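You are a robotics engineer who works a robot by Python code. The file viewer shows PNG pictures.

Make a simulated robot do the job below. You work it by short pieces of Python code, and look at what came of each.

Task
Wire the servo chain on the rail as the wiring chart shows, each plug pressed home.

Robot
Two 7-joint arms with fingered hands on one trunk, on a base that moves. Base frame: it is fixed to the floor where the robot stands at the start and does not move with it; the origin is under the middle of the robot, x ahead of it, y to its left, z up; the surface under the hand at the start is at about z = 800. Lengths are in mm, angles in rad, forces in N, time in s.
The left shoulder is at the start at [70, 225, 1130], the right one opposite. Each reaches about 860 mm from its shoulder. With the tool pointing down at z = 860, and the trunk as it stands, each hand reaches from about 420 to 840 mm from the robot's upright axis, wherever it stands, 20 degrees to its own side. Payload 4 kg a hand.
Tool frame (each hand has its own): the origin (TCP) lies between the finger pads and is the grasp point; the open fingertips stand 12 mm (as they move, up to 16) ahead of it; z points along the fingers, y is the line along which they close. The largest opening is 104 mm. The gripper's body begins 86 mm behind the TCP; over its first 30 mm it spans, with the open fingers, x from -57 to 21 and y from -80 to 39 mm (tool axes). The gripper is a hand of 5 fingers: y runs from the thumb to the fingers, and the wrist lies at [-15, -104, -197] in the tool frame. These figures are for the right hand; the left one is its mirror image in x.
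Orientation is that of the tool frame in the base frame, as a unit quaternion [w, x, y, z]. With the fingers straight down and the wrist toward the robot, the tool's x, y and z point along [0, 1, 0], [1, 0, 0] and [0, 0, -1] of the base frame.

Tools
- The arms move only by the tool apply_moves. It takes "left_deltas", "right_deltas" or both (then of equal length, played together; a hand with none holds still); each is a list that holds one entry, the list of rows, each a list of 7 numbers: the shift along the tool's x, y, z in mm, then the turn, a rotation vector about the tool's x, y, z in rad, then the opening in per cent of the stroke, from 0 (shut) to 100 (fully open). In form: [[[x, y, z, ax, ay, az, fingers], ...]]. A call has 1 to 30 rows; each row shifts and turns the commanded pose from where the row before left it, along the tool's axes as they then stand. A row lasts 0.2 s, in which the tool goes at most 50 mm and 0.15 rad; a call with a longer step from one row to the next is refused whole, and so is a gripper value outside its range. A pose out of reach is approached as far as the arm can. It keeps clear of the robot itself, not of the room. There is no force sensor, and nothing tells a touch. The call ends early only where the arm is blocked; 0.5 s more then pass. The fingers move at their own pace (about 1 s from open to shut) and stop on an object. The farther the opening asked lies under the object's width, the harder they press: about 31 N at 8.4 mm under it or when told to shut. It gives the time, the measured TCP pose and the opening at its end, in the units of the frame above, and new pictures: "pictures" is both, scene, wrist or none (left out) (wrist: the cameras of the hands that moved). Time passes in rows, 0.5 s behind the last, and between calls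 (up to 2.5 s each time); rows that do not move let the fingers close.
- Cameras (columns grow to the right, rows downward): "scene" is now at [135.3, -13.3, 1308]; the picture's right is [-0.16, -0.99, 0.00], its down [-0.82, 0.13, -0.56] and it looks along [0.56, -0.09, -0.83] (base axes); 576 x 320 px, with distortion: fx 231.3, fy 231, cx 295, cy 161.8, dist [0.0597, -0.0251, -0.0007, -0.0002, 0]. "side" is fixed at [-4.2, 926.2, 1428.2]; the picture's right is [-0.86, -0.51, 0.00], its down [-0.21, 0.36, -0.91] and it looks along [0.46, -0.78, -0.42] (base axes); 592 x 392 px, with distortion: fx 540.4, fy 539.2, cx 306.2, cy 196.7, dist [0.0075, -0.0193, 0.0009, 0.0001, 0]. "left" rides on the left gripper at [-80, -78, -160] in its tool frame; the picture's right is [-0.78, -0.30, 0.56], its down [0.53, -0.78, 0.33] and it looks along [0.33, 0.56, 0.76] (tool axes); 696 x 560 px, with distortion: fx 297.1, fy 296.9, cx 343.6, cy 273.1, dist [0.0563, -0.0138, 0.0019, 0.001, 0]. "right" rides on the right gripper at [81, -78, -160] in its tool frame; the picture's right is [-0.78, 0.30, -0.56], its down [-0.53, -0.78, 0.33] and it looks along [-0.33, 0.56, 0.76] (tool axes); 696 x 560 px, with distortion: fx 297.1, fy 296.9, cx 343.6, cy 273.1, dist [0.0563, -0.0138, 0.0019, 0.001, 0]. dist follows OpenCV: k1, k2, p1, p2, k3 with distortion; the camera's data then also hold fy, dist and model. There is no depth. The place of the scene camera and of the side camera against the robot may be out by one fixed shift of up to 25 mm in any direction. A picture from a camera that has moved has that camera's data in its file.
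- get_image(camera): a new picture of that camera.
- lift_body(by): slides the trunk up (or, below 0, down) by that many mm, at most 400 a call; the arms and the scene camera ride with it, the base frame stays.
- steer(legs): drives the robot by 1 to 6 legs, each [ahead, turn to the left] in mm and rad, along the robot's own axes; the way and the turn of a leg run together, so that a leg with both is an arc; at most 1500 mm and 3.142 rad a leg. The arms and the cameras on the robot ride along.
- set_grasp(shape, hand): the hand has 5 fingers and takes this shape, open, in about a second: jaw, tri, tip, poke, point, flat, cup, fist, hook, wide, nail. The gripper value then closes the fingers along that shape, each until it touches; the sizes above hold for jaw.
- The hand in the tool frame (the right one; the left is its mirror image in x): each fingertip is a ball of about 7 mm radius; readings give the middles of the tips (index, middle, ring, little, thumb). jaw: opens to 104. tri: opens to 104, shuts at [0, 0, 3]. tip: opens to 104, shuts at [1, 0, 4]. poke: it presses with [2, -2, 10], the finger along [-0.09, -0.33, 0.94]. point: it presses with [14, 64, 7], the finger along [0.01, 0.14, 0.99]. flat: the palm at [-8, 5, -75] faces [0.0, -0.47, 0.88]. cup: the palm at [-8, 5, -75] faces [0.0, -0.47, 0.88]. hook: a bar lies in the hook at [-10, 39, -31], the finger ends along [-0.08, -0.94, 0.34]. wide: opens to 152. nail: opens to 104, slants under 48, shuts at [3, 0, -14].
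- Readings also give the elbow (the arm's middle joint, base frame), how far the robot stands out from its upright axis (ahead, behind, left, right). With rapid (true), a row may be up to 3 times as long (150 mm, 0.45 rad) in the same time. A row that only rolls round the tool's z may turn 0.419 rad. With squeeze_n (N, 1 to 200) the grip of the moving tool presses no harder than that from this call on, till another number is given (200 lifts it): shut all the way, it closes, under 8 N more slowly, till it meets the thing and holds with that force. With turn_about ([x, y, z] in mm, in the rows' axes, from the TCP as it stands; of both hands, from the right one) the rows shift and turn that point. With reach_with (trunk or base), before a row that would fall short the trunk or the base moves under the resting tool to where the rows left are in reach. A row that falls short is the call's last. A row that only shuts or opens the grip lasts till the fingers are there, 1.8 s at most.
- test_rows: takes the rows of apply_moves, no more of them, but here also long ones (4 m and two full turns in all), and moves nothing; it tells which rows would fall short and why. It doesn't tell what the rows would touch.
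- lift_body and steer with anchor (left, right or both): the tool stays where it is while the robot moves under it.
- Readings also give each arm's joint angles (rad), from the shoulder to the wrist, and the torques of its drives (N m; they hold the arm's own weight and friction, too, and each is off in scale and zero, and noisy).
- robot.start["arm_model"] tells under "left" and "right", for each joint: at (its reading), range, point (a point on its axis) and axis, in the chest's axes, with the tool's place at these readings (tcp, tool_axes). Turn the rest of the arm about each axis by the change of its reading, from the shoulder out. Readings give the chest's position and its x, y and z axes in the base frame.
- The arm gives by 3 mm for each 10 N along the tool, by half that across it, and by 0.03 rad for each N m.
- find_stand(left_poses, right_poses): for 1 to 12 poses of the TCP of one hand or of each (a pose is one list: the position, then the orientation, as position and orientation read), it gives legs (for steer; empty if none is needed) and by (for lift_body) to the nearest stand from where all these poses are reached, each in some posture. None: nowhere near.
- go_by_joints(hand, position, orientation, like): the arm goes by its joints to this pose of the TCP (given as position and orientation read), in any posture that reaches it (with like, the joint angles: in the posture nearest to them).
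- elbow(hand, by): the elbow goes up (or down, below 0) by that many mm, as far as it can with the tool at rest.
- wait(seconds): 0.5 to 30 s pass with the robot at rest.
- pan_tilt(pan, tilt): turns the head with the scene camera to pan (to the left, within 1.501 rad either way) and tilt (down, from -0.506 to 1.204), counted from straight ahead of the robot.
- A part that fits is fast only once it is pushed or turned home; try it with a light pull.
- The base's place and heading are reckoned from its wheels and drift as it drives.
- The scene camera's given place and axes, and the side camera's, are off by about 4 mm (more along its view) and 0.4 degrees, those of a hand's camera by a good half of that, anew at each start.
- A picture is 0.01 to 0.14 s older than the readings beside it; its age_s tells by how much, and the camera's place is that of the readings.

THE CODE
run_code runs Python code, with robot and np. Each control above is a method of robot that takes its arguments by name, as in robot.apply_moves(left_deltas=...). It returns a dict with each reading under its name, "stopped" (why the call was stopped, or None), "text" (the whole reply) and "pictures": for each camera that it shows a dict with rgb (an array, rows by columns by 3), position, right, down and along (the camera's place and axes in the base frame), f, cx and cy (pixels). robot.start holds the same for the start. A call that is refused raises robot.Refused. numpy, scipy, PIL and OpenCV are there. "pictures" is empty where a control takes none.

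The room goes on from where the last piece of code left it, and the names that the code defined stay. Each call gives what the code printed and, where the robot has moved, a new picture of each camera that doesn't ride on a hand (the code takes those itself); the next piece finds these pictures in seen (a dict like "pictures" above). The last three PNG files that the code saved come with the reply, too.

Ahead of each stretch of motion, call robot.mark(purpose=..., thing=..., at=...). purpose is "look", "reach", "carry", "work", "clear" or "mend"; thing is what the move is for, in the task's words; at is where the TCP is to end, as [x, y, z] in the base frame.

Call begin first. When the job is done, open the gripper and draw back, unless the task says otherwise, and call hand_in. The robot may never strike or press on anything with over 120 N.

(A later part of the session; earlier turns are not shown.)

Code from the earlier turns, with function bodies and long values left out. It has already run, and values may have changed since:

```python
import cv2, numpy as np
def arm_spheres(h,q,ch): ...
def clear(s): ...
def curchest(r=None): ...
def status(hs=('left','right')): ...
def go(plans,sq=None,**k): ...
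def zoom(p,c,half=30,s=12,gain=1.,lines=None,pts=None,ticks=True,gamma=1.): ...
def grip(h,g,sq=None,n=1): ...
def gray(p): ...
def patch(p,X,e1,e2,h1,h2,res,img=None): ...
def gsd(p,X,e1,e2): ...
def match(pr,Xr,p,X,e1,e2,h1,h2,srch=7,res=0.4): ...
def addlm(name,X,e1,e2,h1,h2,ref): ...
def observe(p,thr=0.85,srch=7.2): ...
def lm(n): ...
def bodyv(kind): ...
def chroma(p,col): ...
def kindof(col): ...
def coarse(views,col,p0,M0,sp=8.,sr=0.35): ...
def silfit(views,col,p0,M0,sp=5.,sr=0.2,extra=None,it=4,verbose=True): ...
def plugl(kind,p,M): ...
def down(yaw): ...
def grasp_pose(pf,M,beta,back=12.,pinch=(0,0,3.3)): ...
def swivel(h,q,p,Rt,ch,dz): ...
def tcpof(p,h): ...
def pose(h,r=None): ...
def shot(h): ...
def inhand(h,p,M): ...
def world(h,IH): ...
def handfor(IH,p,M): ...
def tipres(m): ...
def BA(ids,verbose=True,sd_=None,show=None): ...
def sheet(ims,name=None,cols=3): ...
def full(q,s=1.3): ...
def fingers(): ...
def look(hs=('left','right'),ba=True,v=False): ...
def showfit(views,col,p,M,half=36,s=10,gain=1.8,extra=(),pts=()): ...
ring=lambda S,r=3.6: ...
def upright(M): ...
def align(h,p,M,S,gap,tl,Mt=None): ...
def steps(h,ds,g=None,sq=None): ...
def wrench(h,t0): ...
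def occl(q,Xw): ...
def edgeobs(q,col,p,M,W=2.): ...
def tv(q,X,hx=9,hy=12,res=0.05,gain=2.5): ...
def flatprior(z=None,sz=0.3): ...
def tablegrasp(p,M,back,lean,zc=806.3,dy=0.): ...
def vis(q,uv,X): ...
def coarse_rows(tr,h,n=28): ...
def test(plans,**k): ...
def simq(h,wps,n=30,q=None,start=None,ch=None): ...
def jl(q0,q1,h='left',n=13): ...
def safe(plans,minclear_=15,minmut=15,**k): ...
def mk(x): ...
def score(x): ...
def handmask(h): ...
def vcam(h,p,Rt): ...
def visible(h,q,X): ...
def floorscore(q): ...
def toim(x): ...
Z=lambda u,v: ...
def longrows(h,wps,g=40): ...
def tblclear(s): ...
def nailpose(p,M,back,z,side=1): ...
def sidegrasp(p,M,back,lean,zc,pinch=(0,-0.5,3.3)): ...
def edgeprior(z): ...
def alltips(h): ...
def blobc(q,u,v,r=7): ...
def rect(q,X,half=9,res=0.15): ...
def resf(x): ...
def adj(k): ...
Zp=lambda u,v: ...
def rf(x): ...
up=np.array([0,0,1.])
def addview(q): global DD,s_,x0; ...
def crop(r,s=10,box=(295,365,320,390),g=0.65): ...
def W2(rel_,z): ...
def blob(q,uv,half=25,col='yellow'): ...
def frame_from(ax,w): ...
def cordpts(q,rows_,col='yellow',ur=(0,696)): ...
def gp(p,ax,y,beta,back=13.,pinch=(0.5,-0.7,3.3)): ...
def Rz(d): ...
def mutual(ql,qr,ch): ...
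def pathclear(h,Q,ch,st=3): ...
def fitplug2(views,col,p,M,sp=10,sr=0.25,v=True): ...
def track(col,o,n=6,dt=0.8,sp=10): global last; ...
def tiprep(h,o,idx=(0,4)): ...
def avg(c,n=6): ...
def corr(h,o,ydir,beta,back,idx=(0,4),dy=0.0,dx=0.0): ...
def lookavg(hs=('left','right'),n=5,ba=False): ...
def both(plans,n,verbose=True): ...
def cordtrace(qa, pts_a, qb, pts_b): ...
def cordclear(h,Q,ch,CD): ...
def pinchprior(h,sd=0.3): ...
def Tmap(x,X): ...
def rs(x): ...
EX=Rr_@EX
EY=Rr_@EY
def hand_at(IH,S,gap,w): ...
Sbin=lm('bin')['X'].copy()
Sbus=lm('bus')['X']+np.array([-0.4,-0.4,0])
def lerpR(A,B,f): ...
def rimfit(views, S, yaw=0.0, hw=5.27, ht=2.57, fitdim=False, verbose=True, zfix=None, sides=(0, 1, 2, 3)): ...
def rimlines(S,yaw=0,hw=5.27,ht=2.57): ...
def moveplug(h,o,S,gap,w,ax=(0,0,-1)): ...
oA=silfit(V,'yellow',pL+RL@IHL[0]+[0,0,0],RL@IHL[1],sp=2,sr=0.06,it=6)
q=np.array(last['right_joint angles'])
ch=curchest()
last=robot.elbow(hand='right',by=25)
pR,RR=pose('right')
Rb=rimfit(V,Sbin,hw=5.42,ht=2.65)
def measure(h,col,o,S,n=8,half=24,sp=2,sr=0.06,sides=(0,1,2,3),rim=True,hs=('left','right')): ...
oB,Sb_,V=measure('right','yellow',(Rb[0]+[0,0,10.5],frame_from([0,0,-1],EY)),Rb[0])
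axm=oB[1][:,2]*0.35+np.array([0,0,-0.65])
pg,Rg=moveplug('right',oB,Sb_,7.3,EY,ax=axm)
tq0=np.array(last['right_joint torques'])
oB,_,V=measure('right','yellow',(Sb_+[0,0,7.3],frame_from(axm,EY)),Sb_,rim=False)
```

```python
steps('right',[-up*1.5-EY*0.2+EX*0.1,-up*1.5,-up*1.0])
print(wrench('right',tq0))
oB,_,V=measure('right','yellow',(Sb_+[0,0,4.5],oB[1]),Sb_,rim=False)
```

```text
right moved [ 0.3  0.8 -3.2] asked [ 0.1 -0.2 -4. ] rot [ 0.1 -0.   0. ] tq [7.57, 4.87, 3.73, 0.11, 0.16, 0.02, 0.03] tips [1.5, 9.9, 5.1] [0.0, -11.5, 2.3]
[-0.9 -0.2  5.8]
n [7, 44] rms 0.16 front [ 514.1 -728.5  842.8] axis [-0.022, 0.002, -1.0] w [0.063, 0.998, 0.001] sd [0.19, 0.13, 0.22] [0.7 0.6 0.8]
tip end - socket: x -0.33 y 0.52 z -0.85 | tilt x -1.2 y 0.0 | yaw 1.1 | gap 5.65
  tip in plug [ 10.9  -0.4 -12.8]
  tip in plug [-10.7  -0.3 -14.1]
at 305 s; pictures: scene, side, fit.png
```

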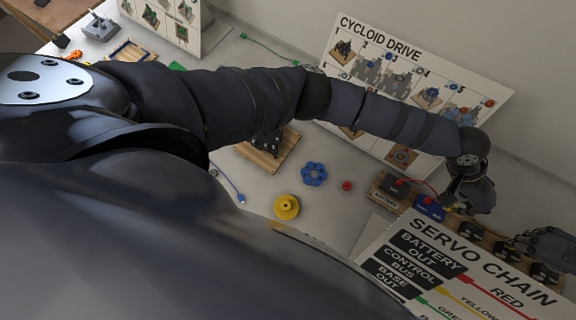

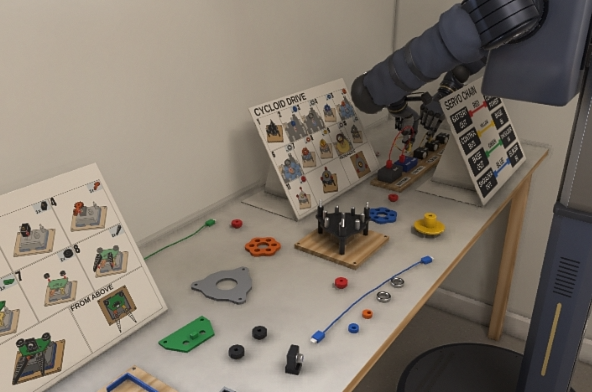

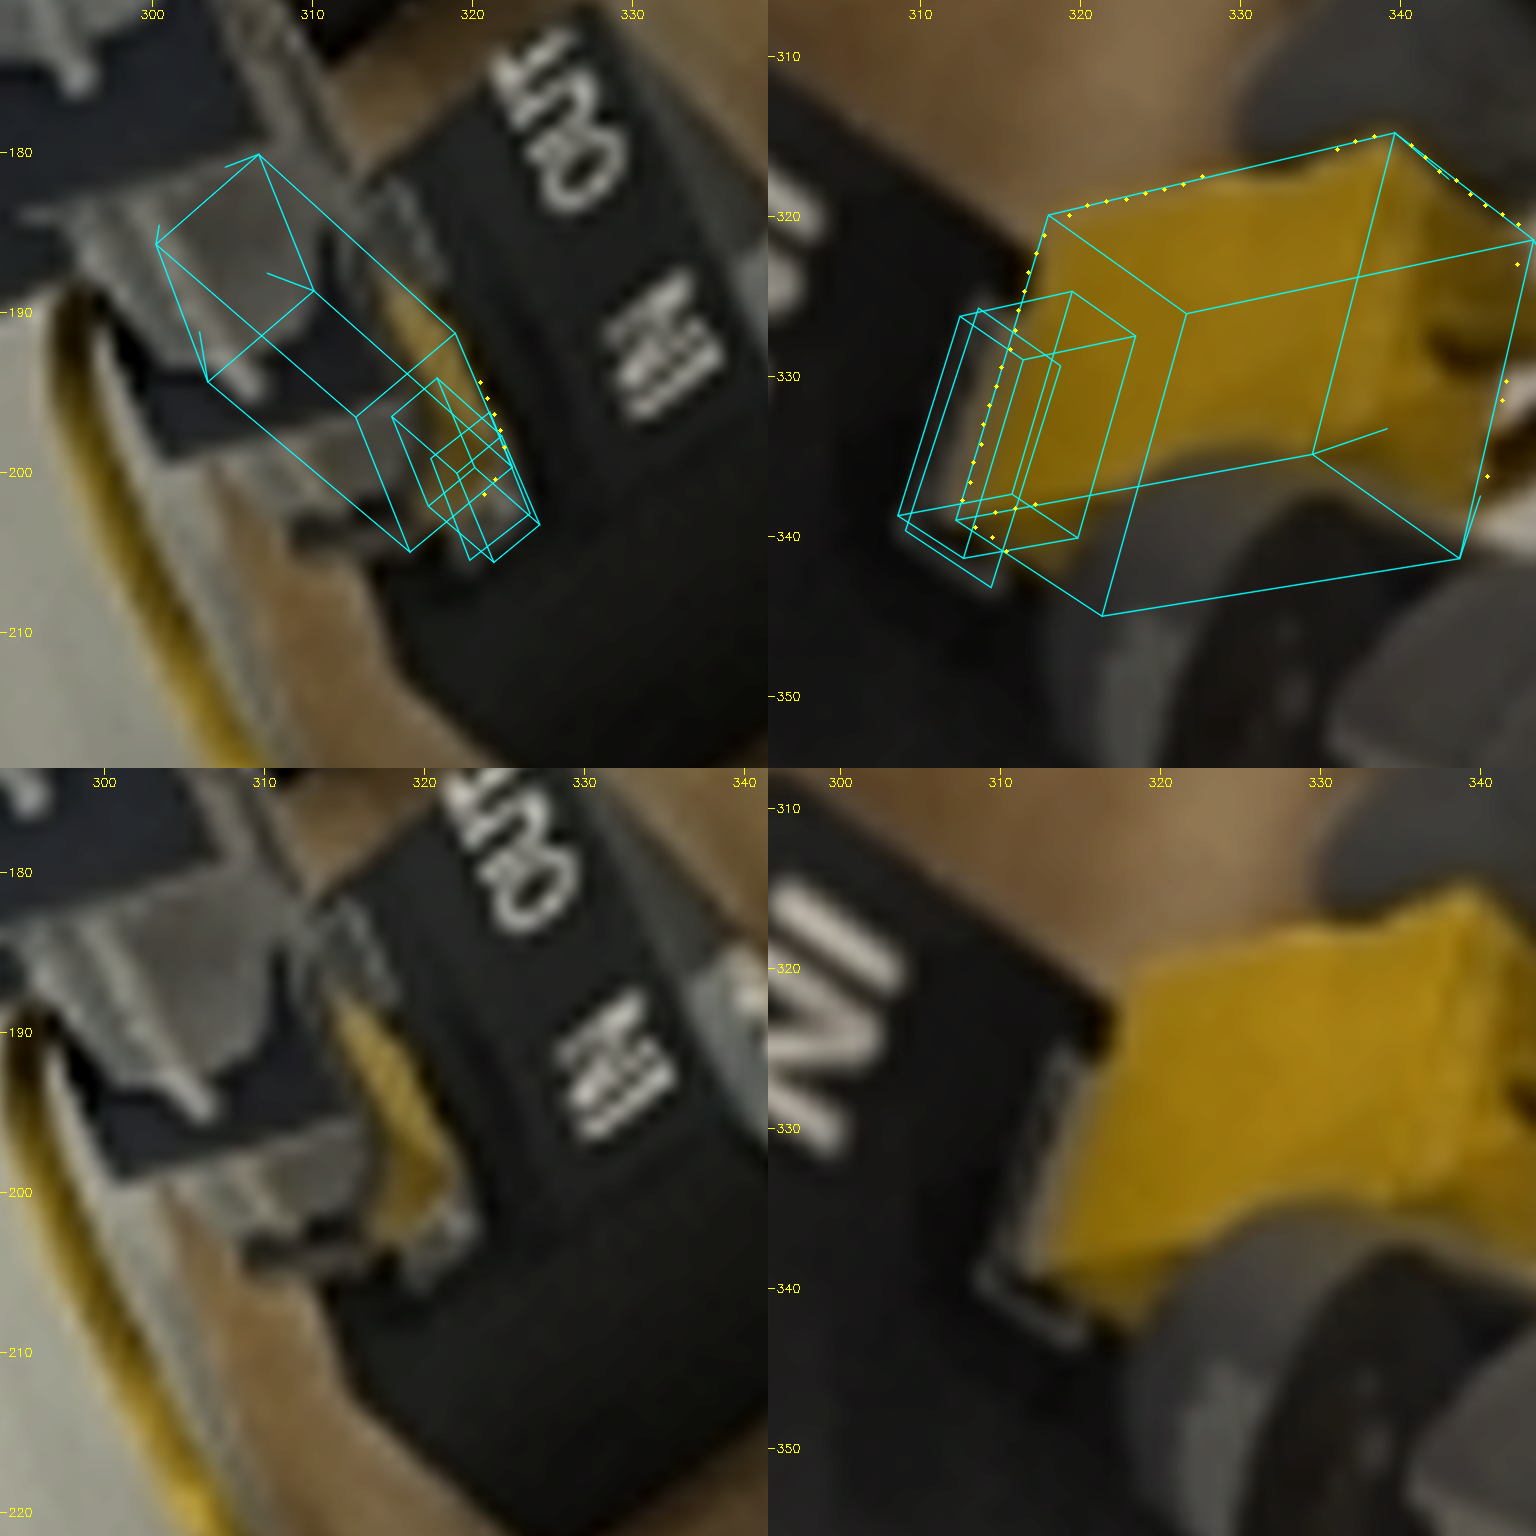

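```python
steps('right',[up*2.2-EY*0.3,-EY*0.55-EX*0.1,-up*1.6,-up*1.6])
print(wrench('right',tq0))
oB,_,V=measure('right','yellow',(Sb_+[0,0,4.5],oB[1]),Sb_,rim=False)
```

```text
right moved [-0.5 -0.2 -0.3] asked [-0.2 -0.8 -1. ] rot [ 0. -0.  0.] tq [7.05, 4.98, 3.51, 0.02, 0.03, 0.07, 0.03] tips [1.5, 9.9, 5.1] [0.0, -11.5, 2.3]
[-0.6 -0.1  6.7]
n [5, 41] rms 0.2 front [ 514.1 -728.5  842.5] axis [-0.005, 0.004, -1.0] w [0.062, 0.998, 0.003] sd [0.22, 0.15, 0.24] [0.7 0.8 0.8]
tip end - socket: x -0.19 y 0.57 z -1.15 | tilt x -0.3 y 0.2 | yaw 1.2 | gap 5.35
  tip in plug [ 10.7  -0.7 -12.8]
  tip in plug [-10.9  -0.6 -14.2]
at 306 s; pictures: scene, side, fit.png
```

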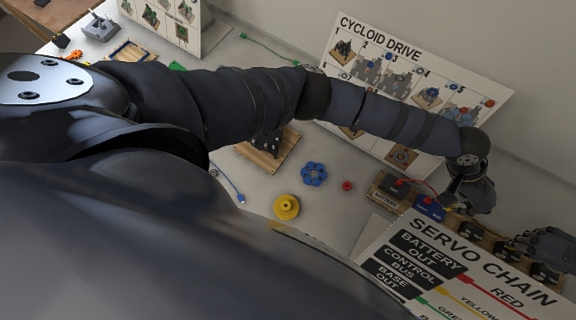

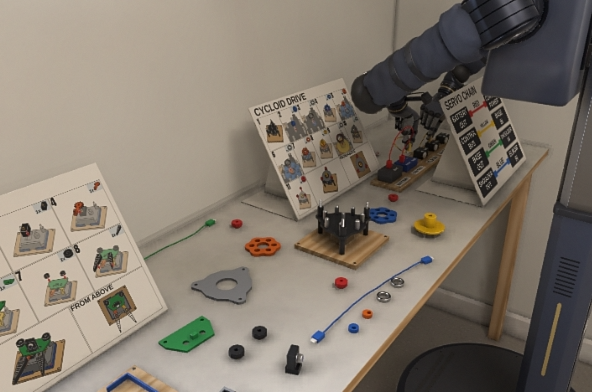

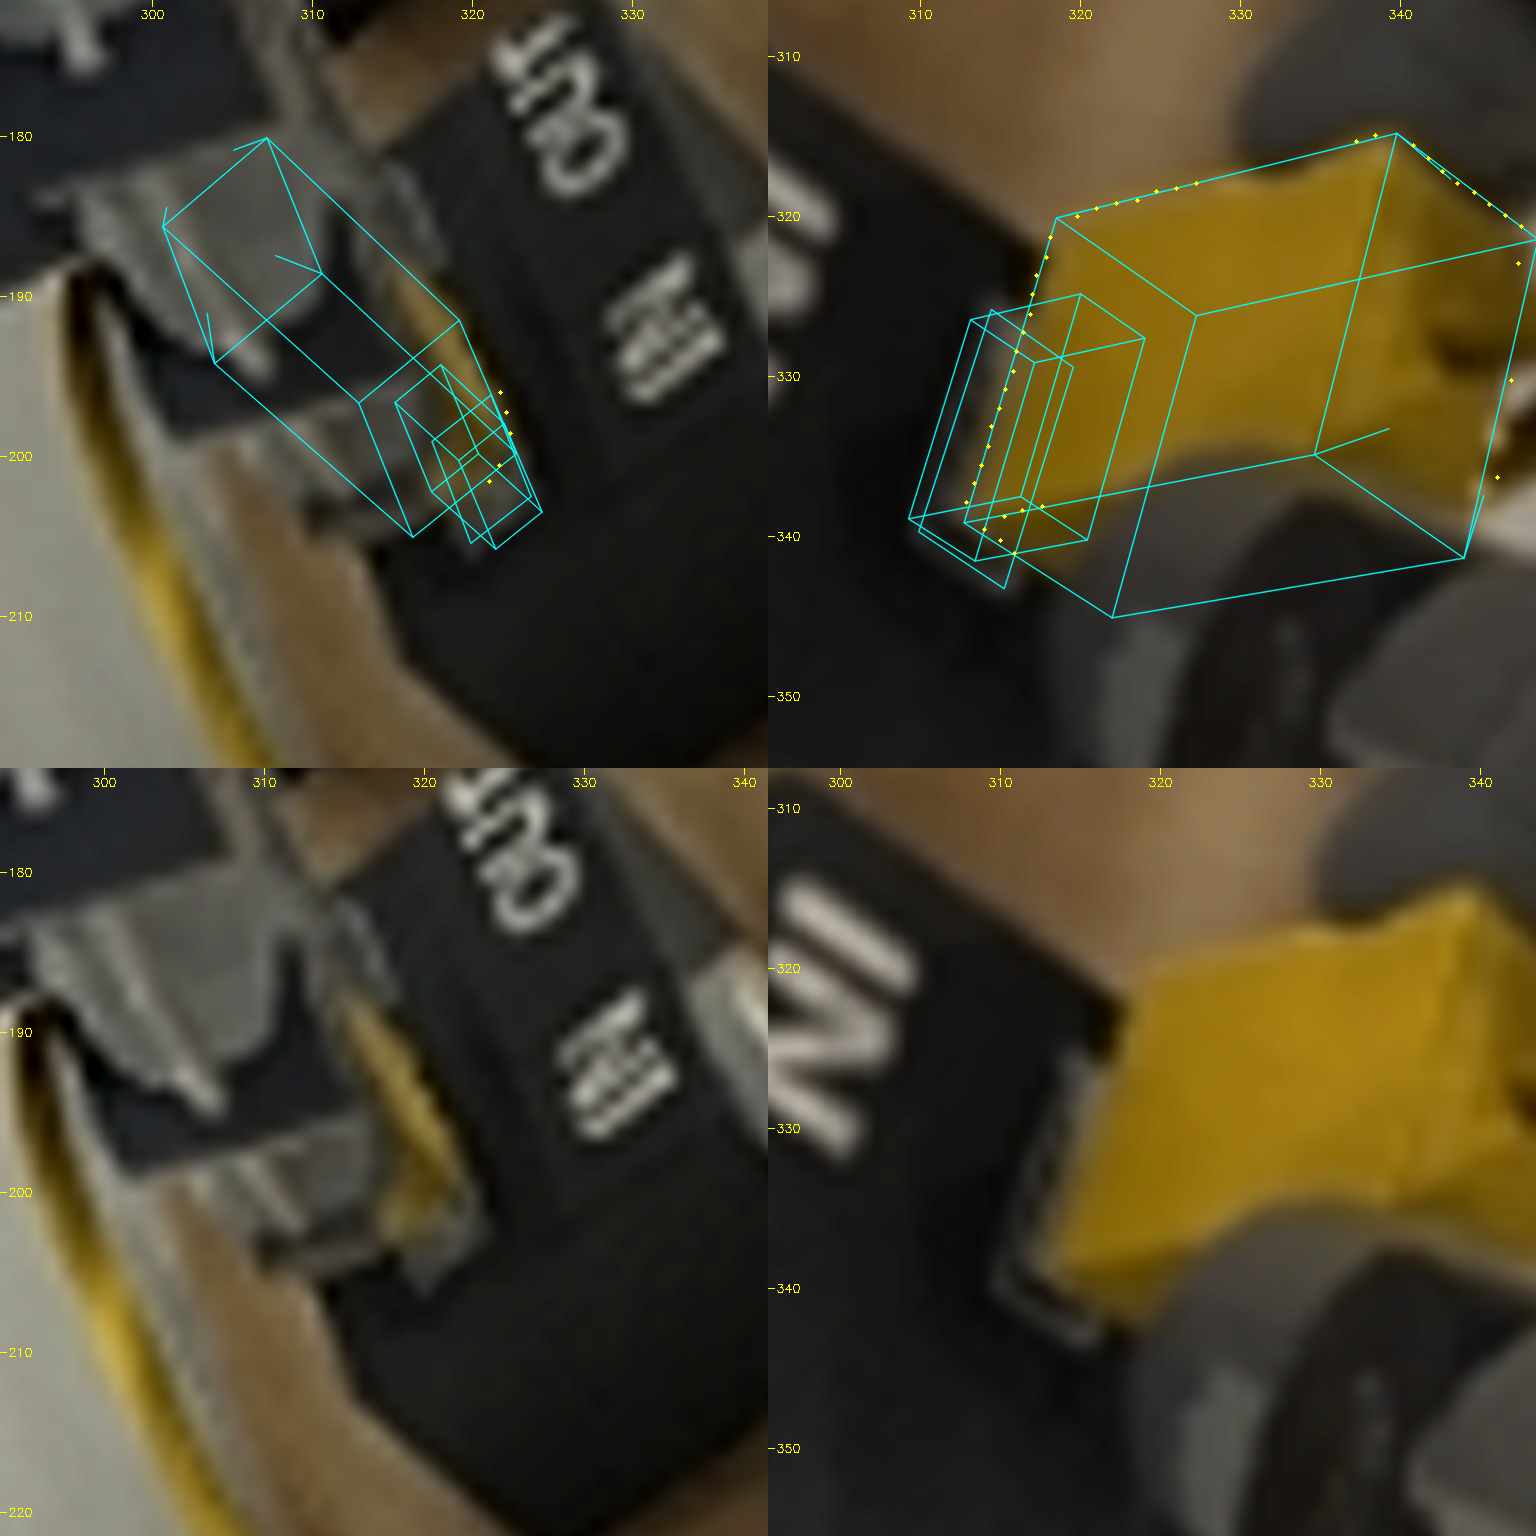

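```python
steps('right',[-up*1.4,-up*1.3,-up*1.3])
print(wrench('right',tq0))
oB,_,V=measure('right','yellow',(Sb_+[0,0,4.0],oB[1]),Sb_,rim=False)
```

```text
right moved [ 0.1 -1.9 -4.1] asked [ 0.  0. -4.] rot [ 0.  0. -0.] tq [6.72, 5.02, 3.41, -0.26, 0.15, 0.15, -0.01] tips [1.5, 9.9, 5.1] [0.0, -11.5, 2.3]
[-0.8  0.2  7.5]
n [6, 34] rms 0.23 front [ 514.  -728.9  839.2] axis [-0.005, -0.012, -1.0] w [0.053, 0.998, -0.013] sd [0.21, 0.15, 0.23] [1.1 0.6 1. ]
tip end - socket: x -0.31 y 0.07 z -4.47 | tilt x -0.2 y -0.7 | yaw 1.7 | gap 2.03
  tip in plug [  9.   -0.3 -12.1]
  tip in plug [-12.6  -0.4 -13.1]
at 307 s; pictures: scene, side, fit.png
```

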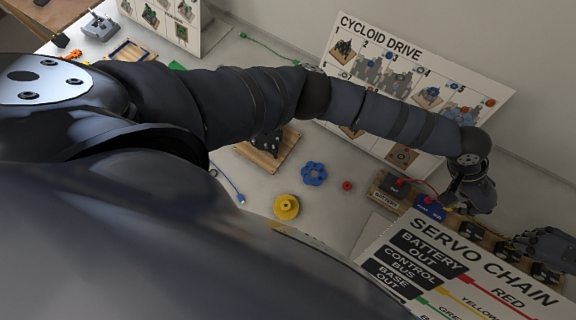

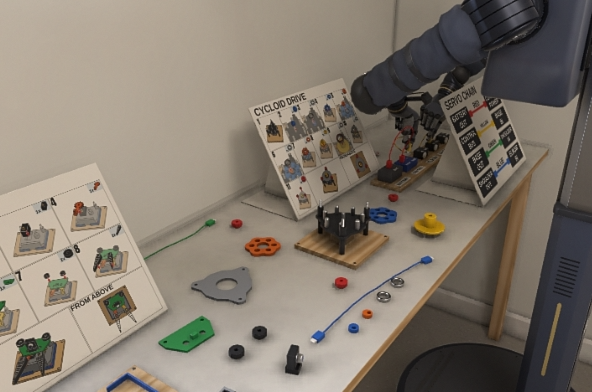

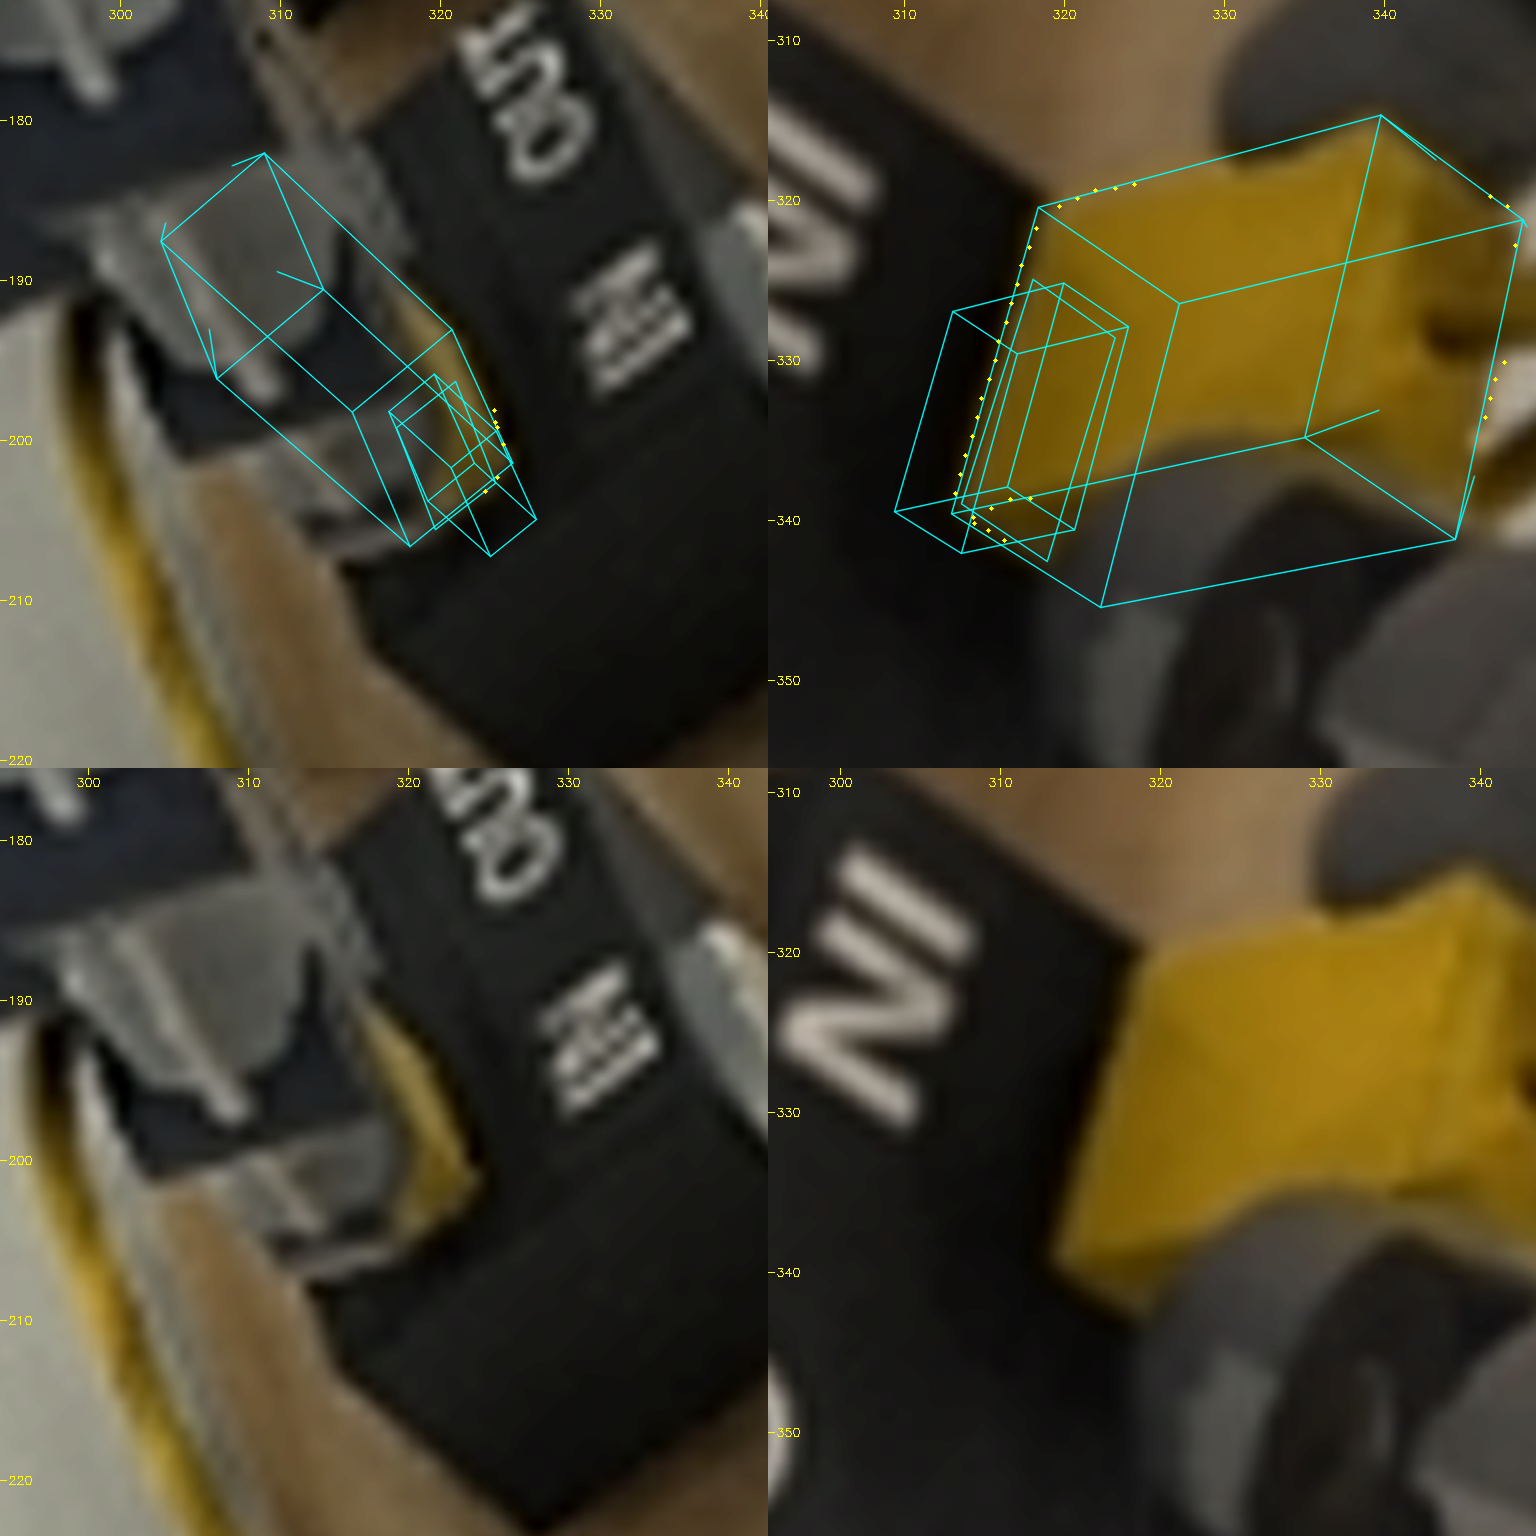

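```python
steps('right',[-up*1.75]*4)
print(wrench('right',tq0))
oB,_,V=measure('right','yellow',(Sb_+[0,0,0.5],oB[1]),Sb_,rim=False)
```

```text
right moved [-0.3  0.2 -2. ] asked [ 0.  0. -7.] rot [ 0.1 -0.2 -0.2] tq [4.34, 4.97, 1.09, -0.15, -0.53, 0.36, 0.0] tips [1.5, 9.9, 5.1] [-0.3, -13.0, 2.9]
[ 1.   0.  12.3]
n [1, 38] rms 0.21 front [ 514.2 -728.9  836.9] axis [-0.005, -0.012, -1.0] w [0.05, 0.999, -0.012] sd [0.27, 0.19, 0.31] [1.  0.6 0.9]
tip end - socket: x -0.11 y 0.06 z -6.69 | tilt x -0.2 y -0.7 | yaw 1.9 | gap -0.20
  tip in plug [  9.2  -0.7 -12.4]
  tip in plug [-13.9  -0.6 -12.7]
at 308 s; pictures: scene, side, fit.png
```

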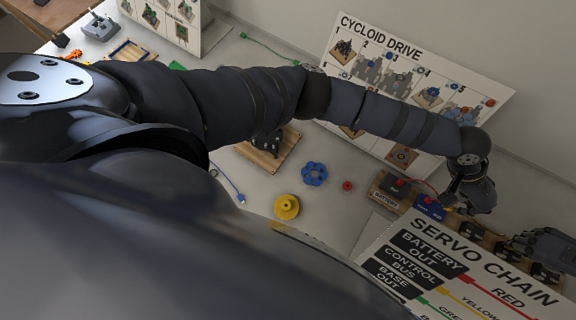

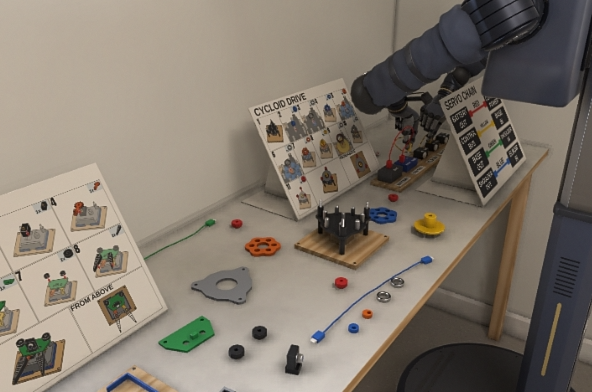

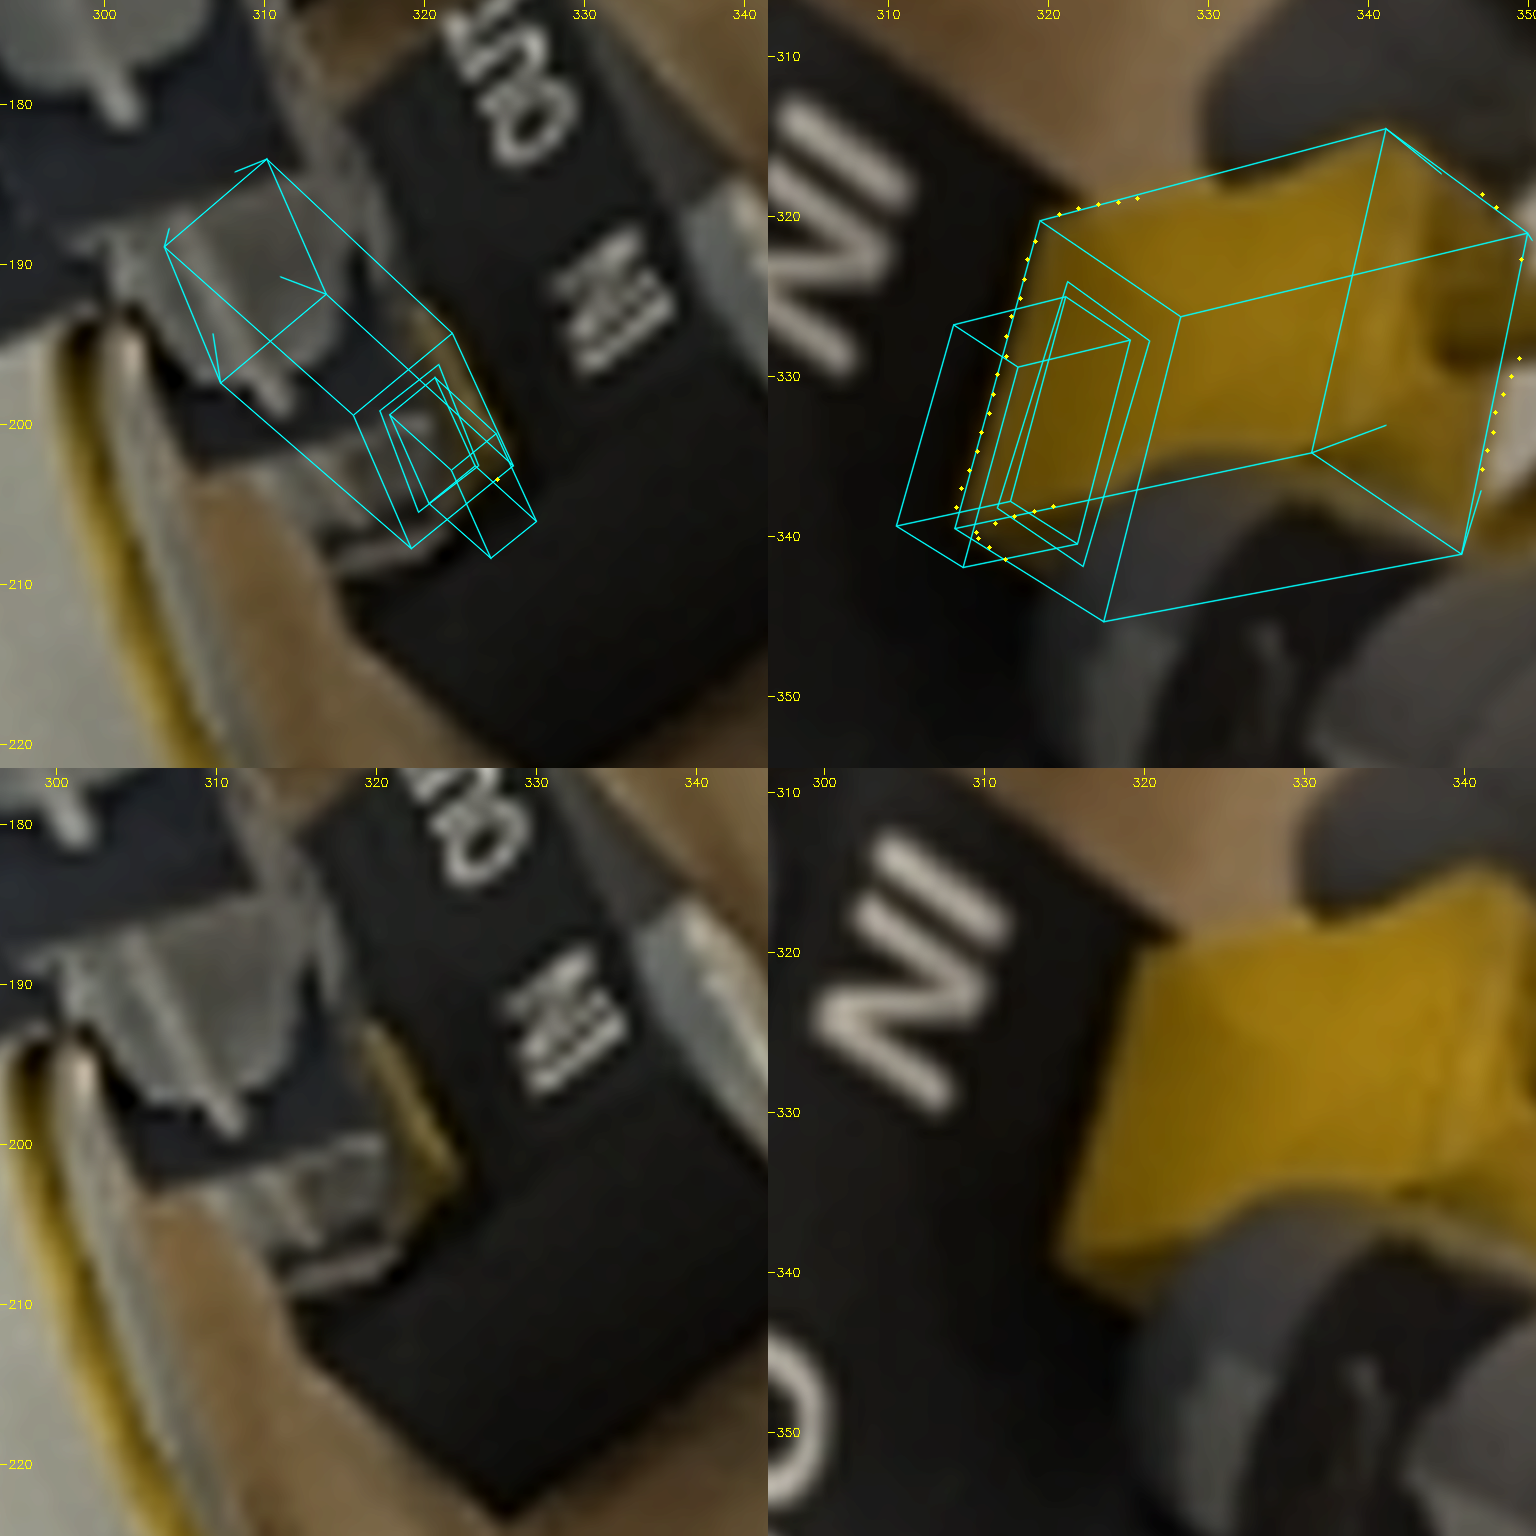

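```python
steps('right',[-up*1.75]*2)
print(wrench('right',tq0))
oB,_,V=measure('right','yellow',(Sb_+[0,0,0.0],oB[1]),Sb_,rim=False)
steps('right',[up*3.2]*4)
print(wrench('right',tq0))
oB,_,V=measure('right','yellow',(Sb_+[0,0,0.0],oB[1]),Sb_,rim=False)
```

```text
right moved [ 0.6  1.9 -2.6] asked [ 0.   0.  -3.5] rot [-0.1  0.   0. ] tq [3.48, 3.98, 0.66, -0.62, -0.53, 0.48, -0.04] tips [1.5, 9.9, 5.1] [-0.3, -13.0, 2.9]
[-0.5 -0.5 16.5]
n [47] rms 0.24 front [ 514.5 -728.7  836.6] axis [-0.017, -0.024, -1.0] w [0.062, 0.998, -0.025] sd [0.78, 0.54, 0.88] [0.6 0.8 0.7]
tip end - socket: x 0.11 y 0.21 z -7.04 | tilt x -0.9 y -1.4 | yaw 1.2 | gap -0.54
  tip in plug [ 10.9  -0.8 -10.2]
  tip in plug [-12.2  -0.4 -10.3]
right moved [ 0.2 -1.   2.5] asked [ 0.   0.  12.8] rot [-0.1  0.3  0.2] tq [10.78, 7.7, 6.23, 0.6, 0.63, -0.53, 0.1] tips [1.5, 9.9, 5.1] [0.9, -12.1, 2.9]
[ 2.2  2.1 -7.3]
n [2, 48] rms 0.24 front [ 513.9 -729.1  837.2] axis [-0.004, -0.02, -1.0] w [0.069, 0.997, -0.02] sd [0.26, 0.19, 0.31] [0.7 0.6 0.9]
tip end - socket: x -0.31 y -0.25 z -6.44 | tilt x -0.1 y -1.1 | yaw 0.8 | gap 0.06
  tip in plug [ 10.4  -0.  -12.1]
  tip in plug [-11.7  -0.5 -12.2]
at 310 s; pictures: scene, side, fit.png
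```

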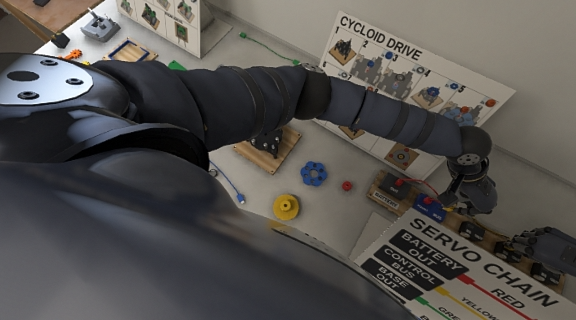

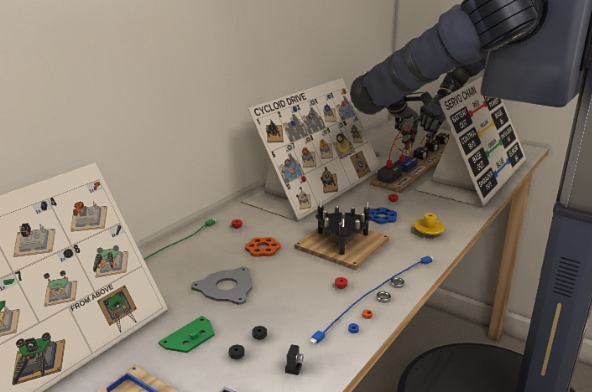

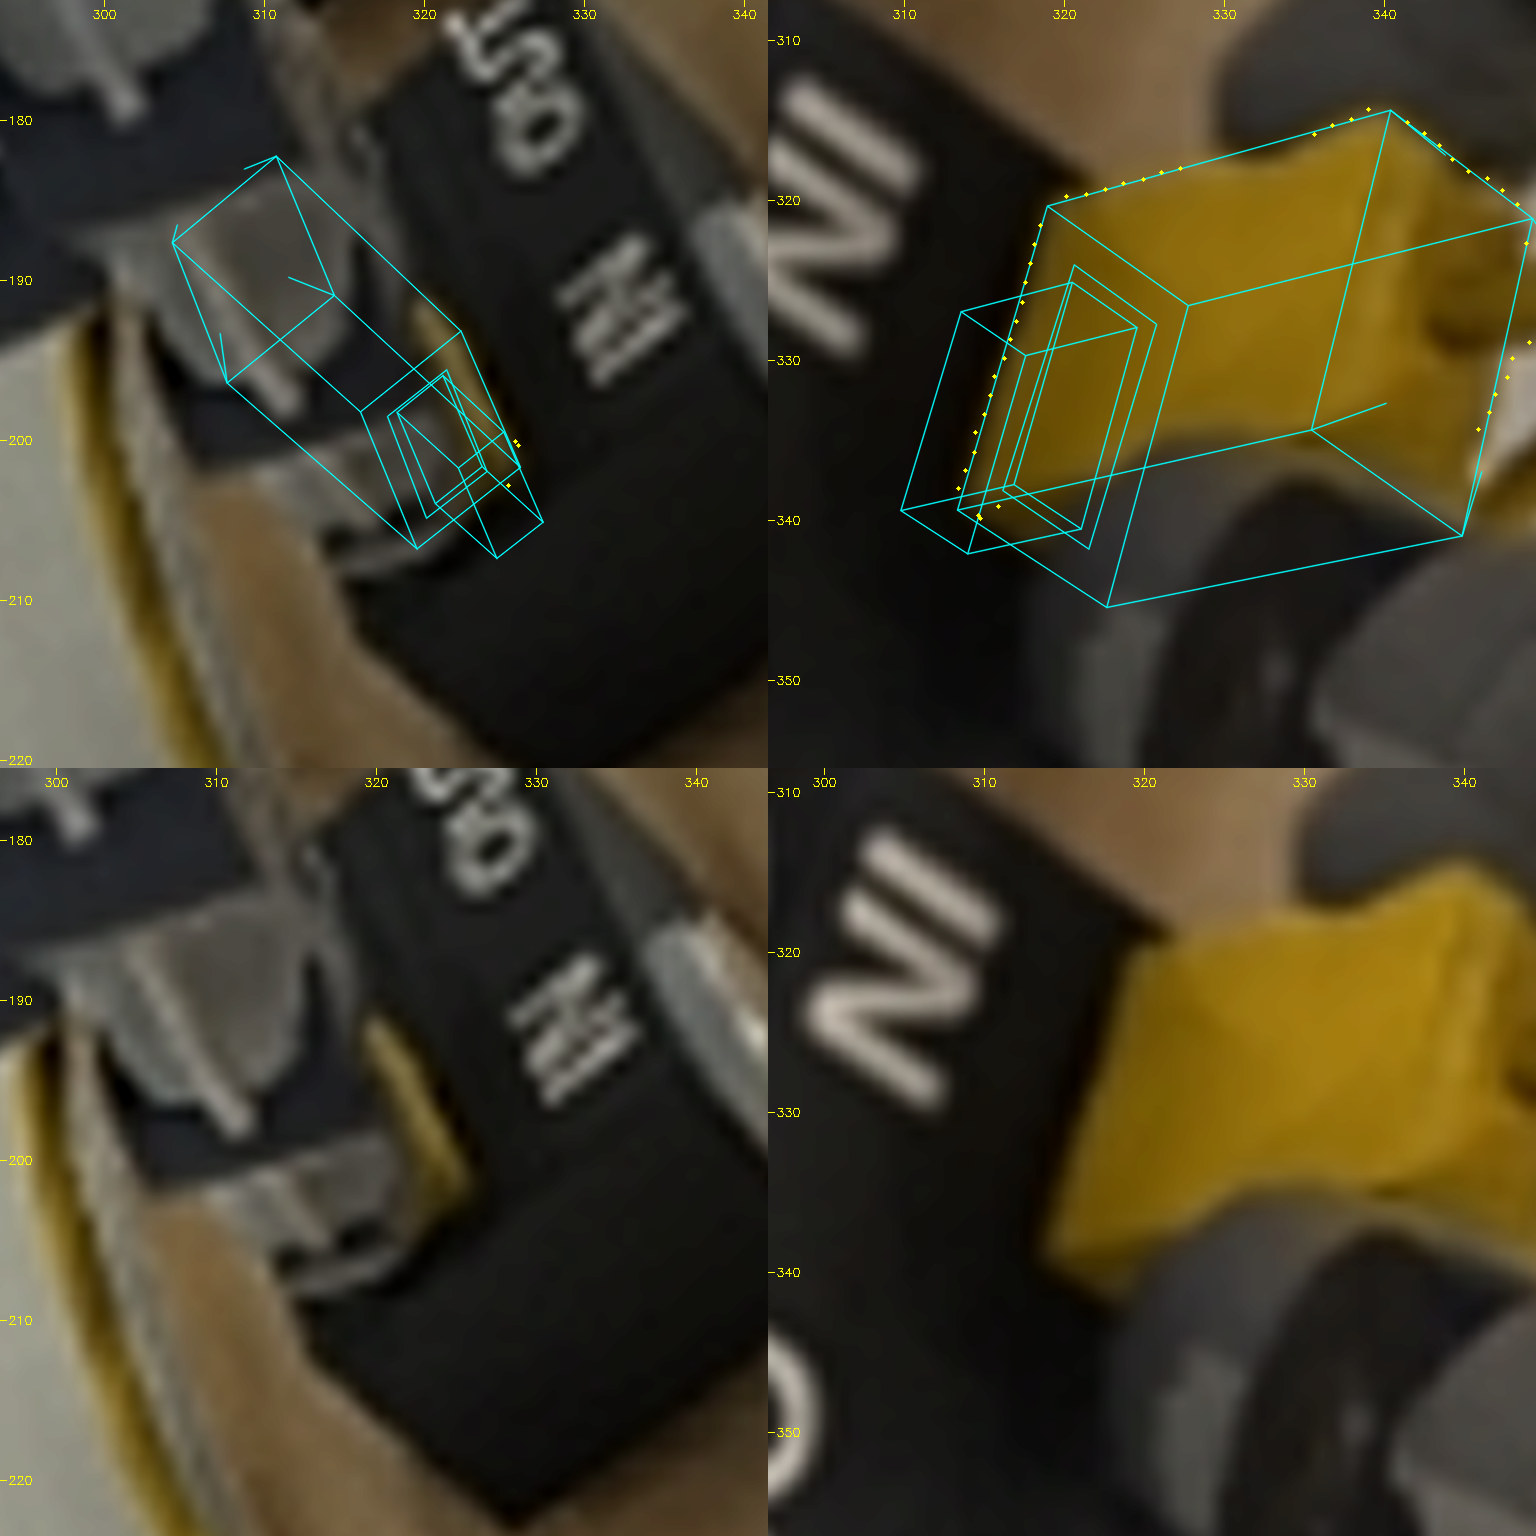

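```python
robot.mark(purpose='clear',thing='yellow plug in BASE IN',at=[float(x) for x in pose('right')[0]])
steps('right',[-up*2.5]); grip('right',26)
V=lookavg(ba=True,n=8)
oB,_,V=measure('right','yellow',oB,Sb_,rim=False)
oA=silfit(V,'yellow',oA[0],oA[1],sp=2,sr=0.06,it=7)
Ru=rimfit(V,Sbus,hw=5.42,ht=2.65)
pg,Rg=moveplug('left',oA,Ru[0],9.5,EY)
robot.mark(purpose='work',thing='yellow plug into CONTROL BUS',at=[float(x) for x in pg-[0,0,9.5]])
safe({'left':[(pg,Rg)]},n=4)
oA,Su_,V=measure('left','yellow',(Ru[0]+[0,0,9.5],frame_from([0,0,-1],-EY)),Ru[0],rim=False)
```

```text
right moved [ 0.4 -0.2 -0.2] asked [ 0.   0.  -2.5] rot [ 0.1 -0.1 -0.1] tq [9.59, 6.45, 5.85, 0.05, 0.67, -0.32, 0.03] tips [1.5, 9.9, 5.1] [1.8, -11.6, 2.7]
right opening 25.5 [0.3, 20.5, 4.2] [-0.5, -21.3, 2.9] [514.0, -729.0, 853.5]
n [4, 84] rms 0.29 front [ 513.8 -729.   837.5] axis [-0.01, 0.012, -1.0] w [0.101, 0.995, 0.011] sd [0.34, 0.22, 0.39] [0.5 0.6 0.5]
tip end - socket: x -0.52 y 0.07 z -6.15 | tilt x -0.6 y 0.6 | yaw -1.1 | gap 0.35
  tip in plug [ 21.4  -0.2 -13.4]
  tip in plug [-20.4   0.4 -11.8]
n [43, 29] rms 0.21 front [ 527.2 -562.5  858.9] axis [0.005, 0.043, -0.999] w [-0.162, -0.986, -0.043] sd [0.06, 0.09, 0.11] [0.8 0.4 0.6]
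rim [ 527.8 -561.7  834.5] yaw -0.2  score 0.86
rows 4 ikerr 0.0 mutual 82
  left clear (32, 'chart', 4) low 850 q [0.9, -0.05, -1.52, 1.19, 1.15, -0.74, -0.3] elbow [ 479.2 -151.9 1114.3]
NOT MOVED every row is in reach
n [3, 6] rms 0.4 front [ 529.4 -561.4  844. ] axis [0.072, 0.003, -0.997] w [-0.133, -0.991, -0.012] sd [0.29, 0.46, 2.0] [3.3 2.9 1.5]
tip end - socket: x 2.11 y 0.48 z 3.10 | tilt x 4.1 y 0.5 | yaw -2.9 | gap 9.59
  tip in plug [ 12.7   0.5 -29.3]
  tip in plug [-11.3   0.2 -30.9]
at 311 s; pictures: scene, side, fit.png
```

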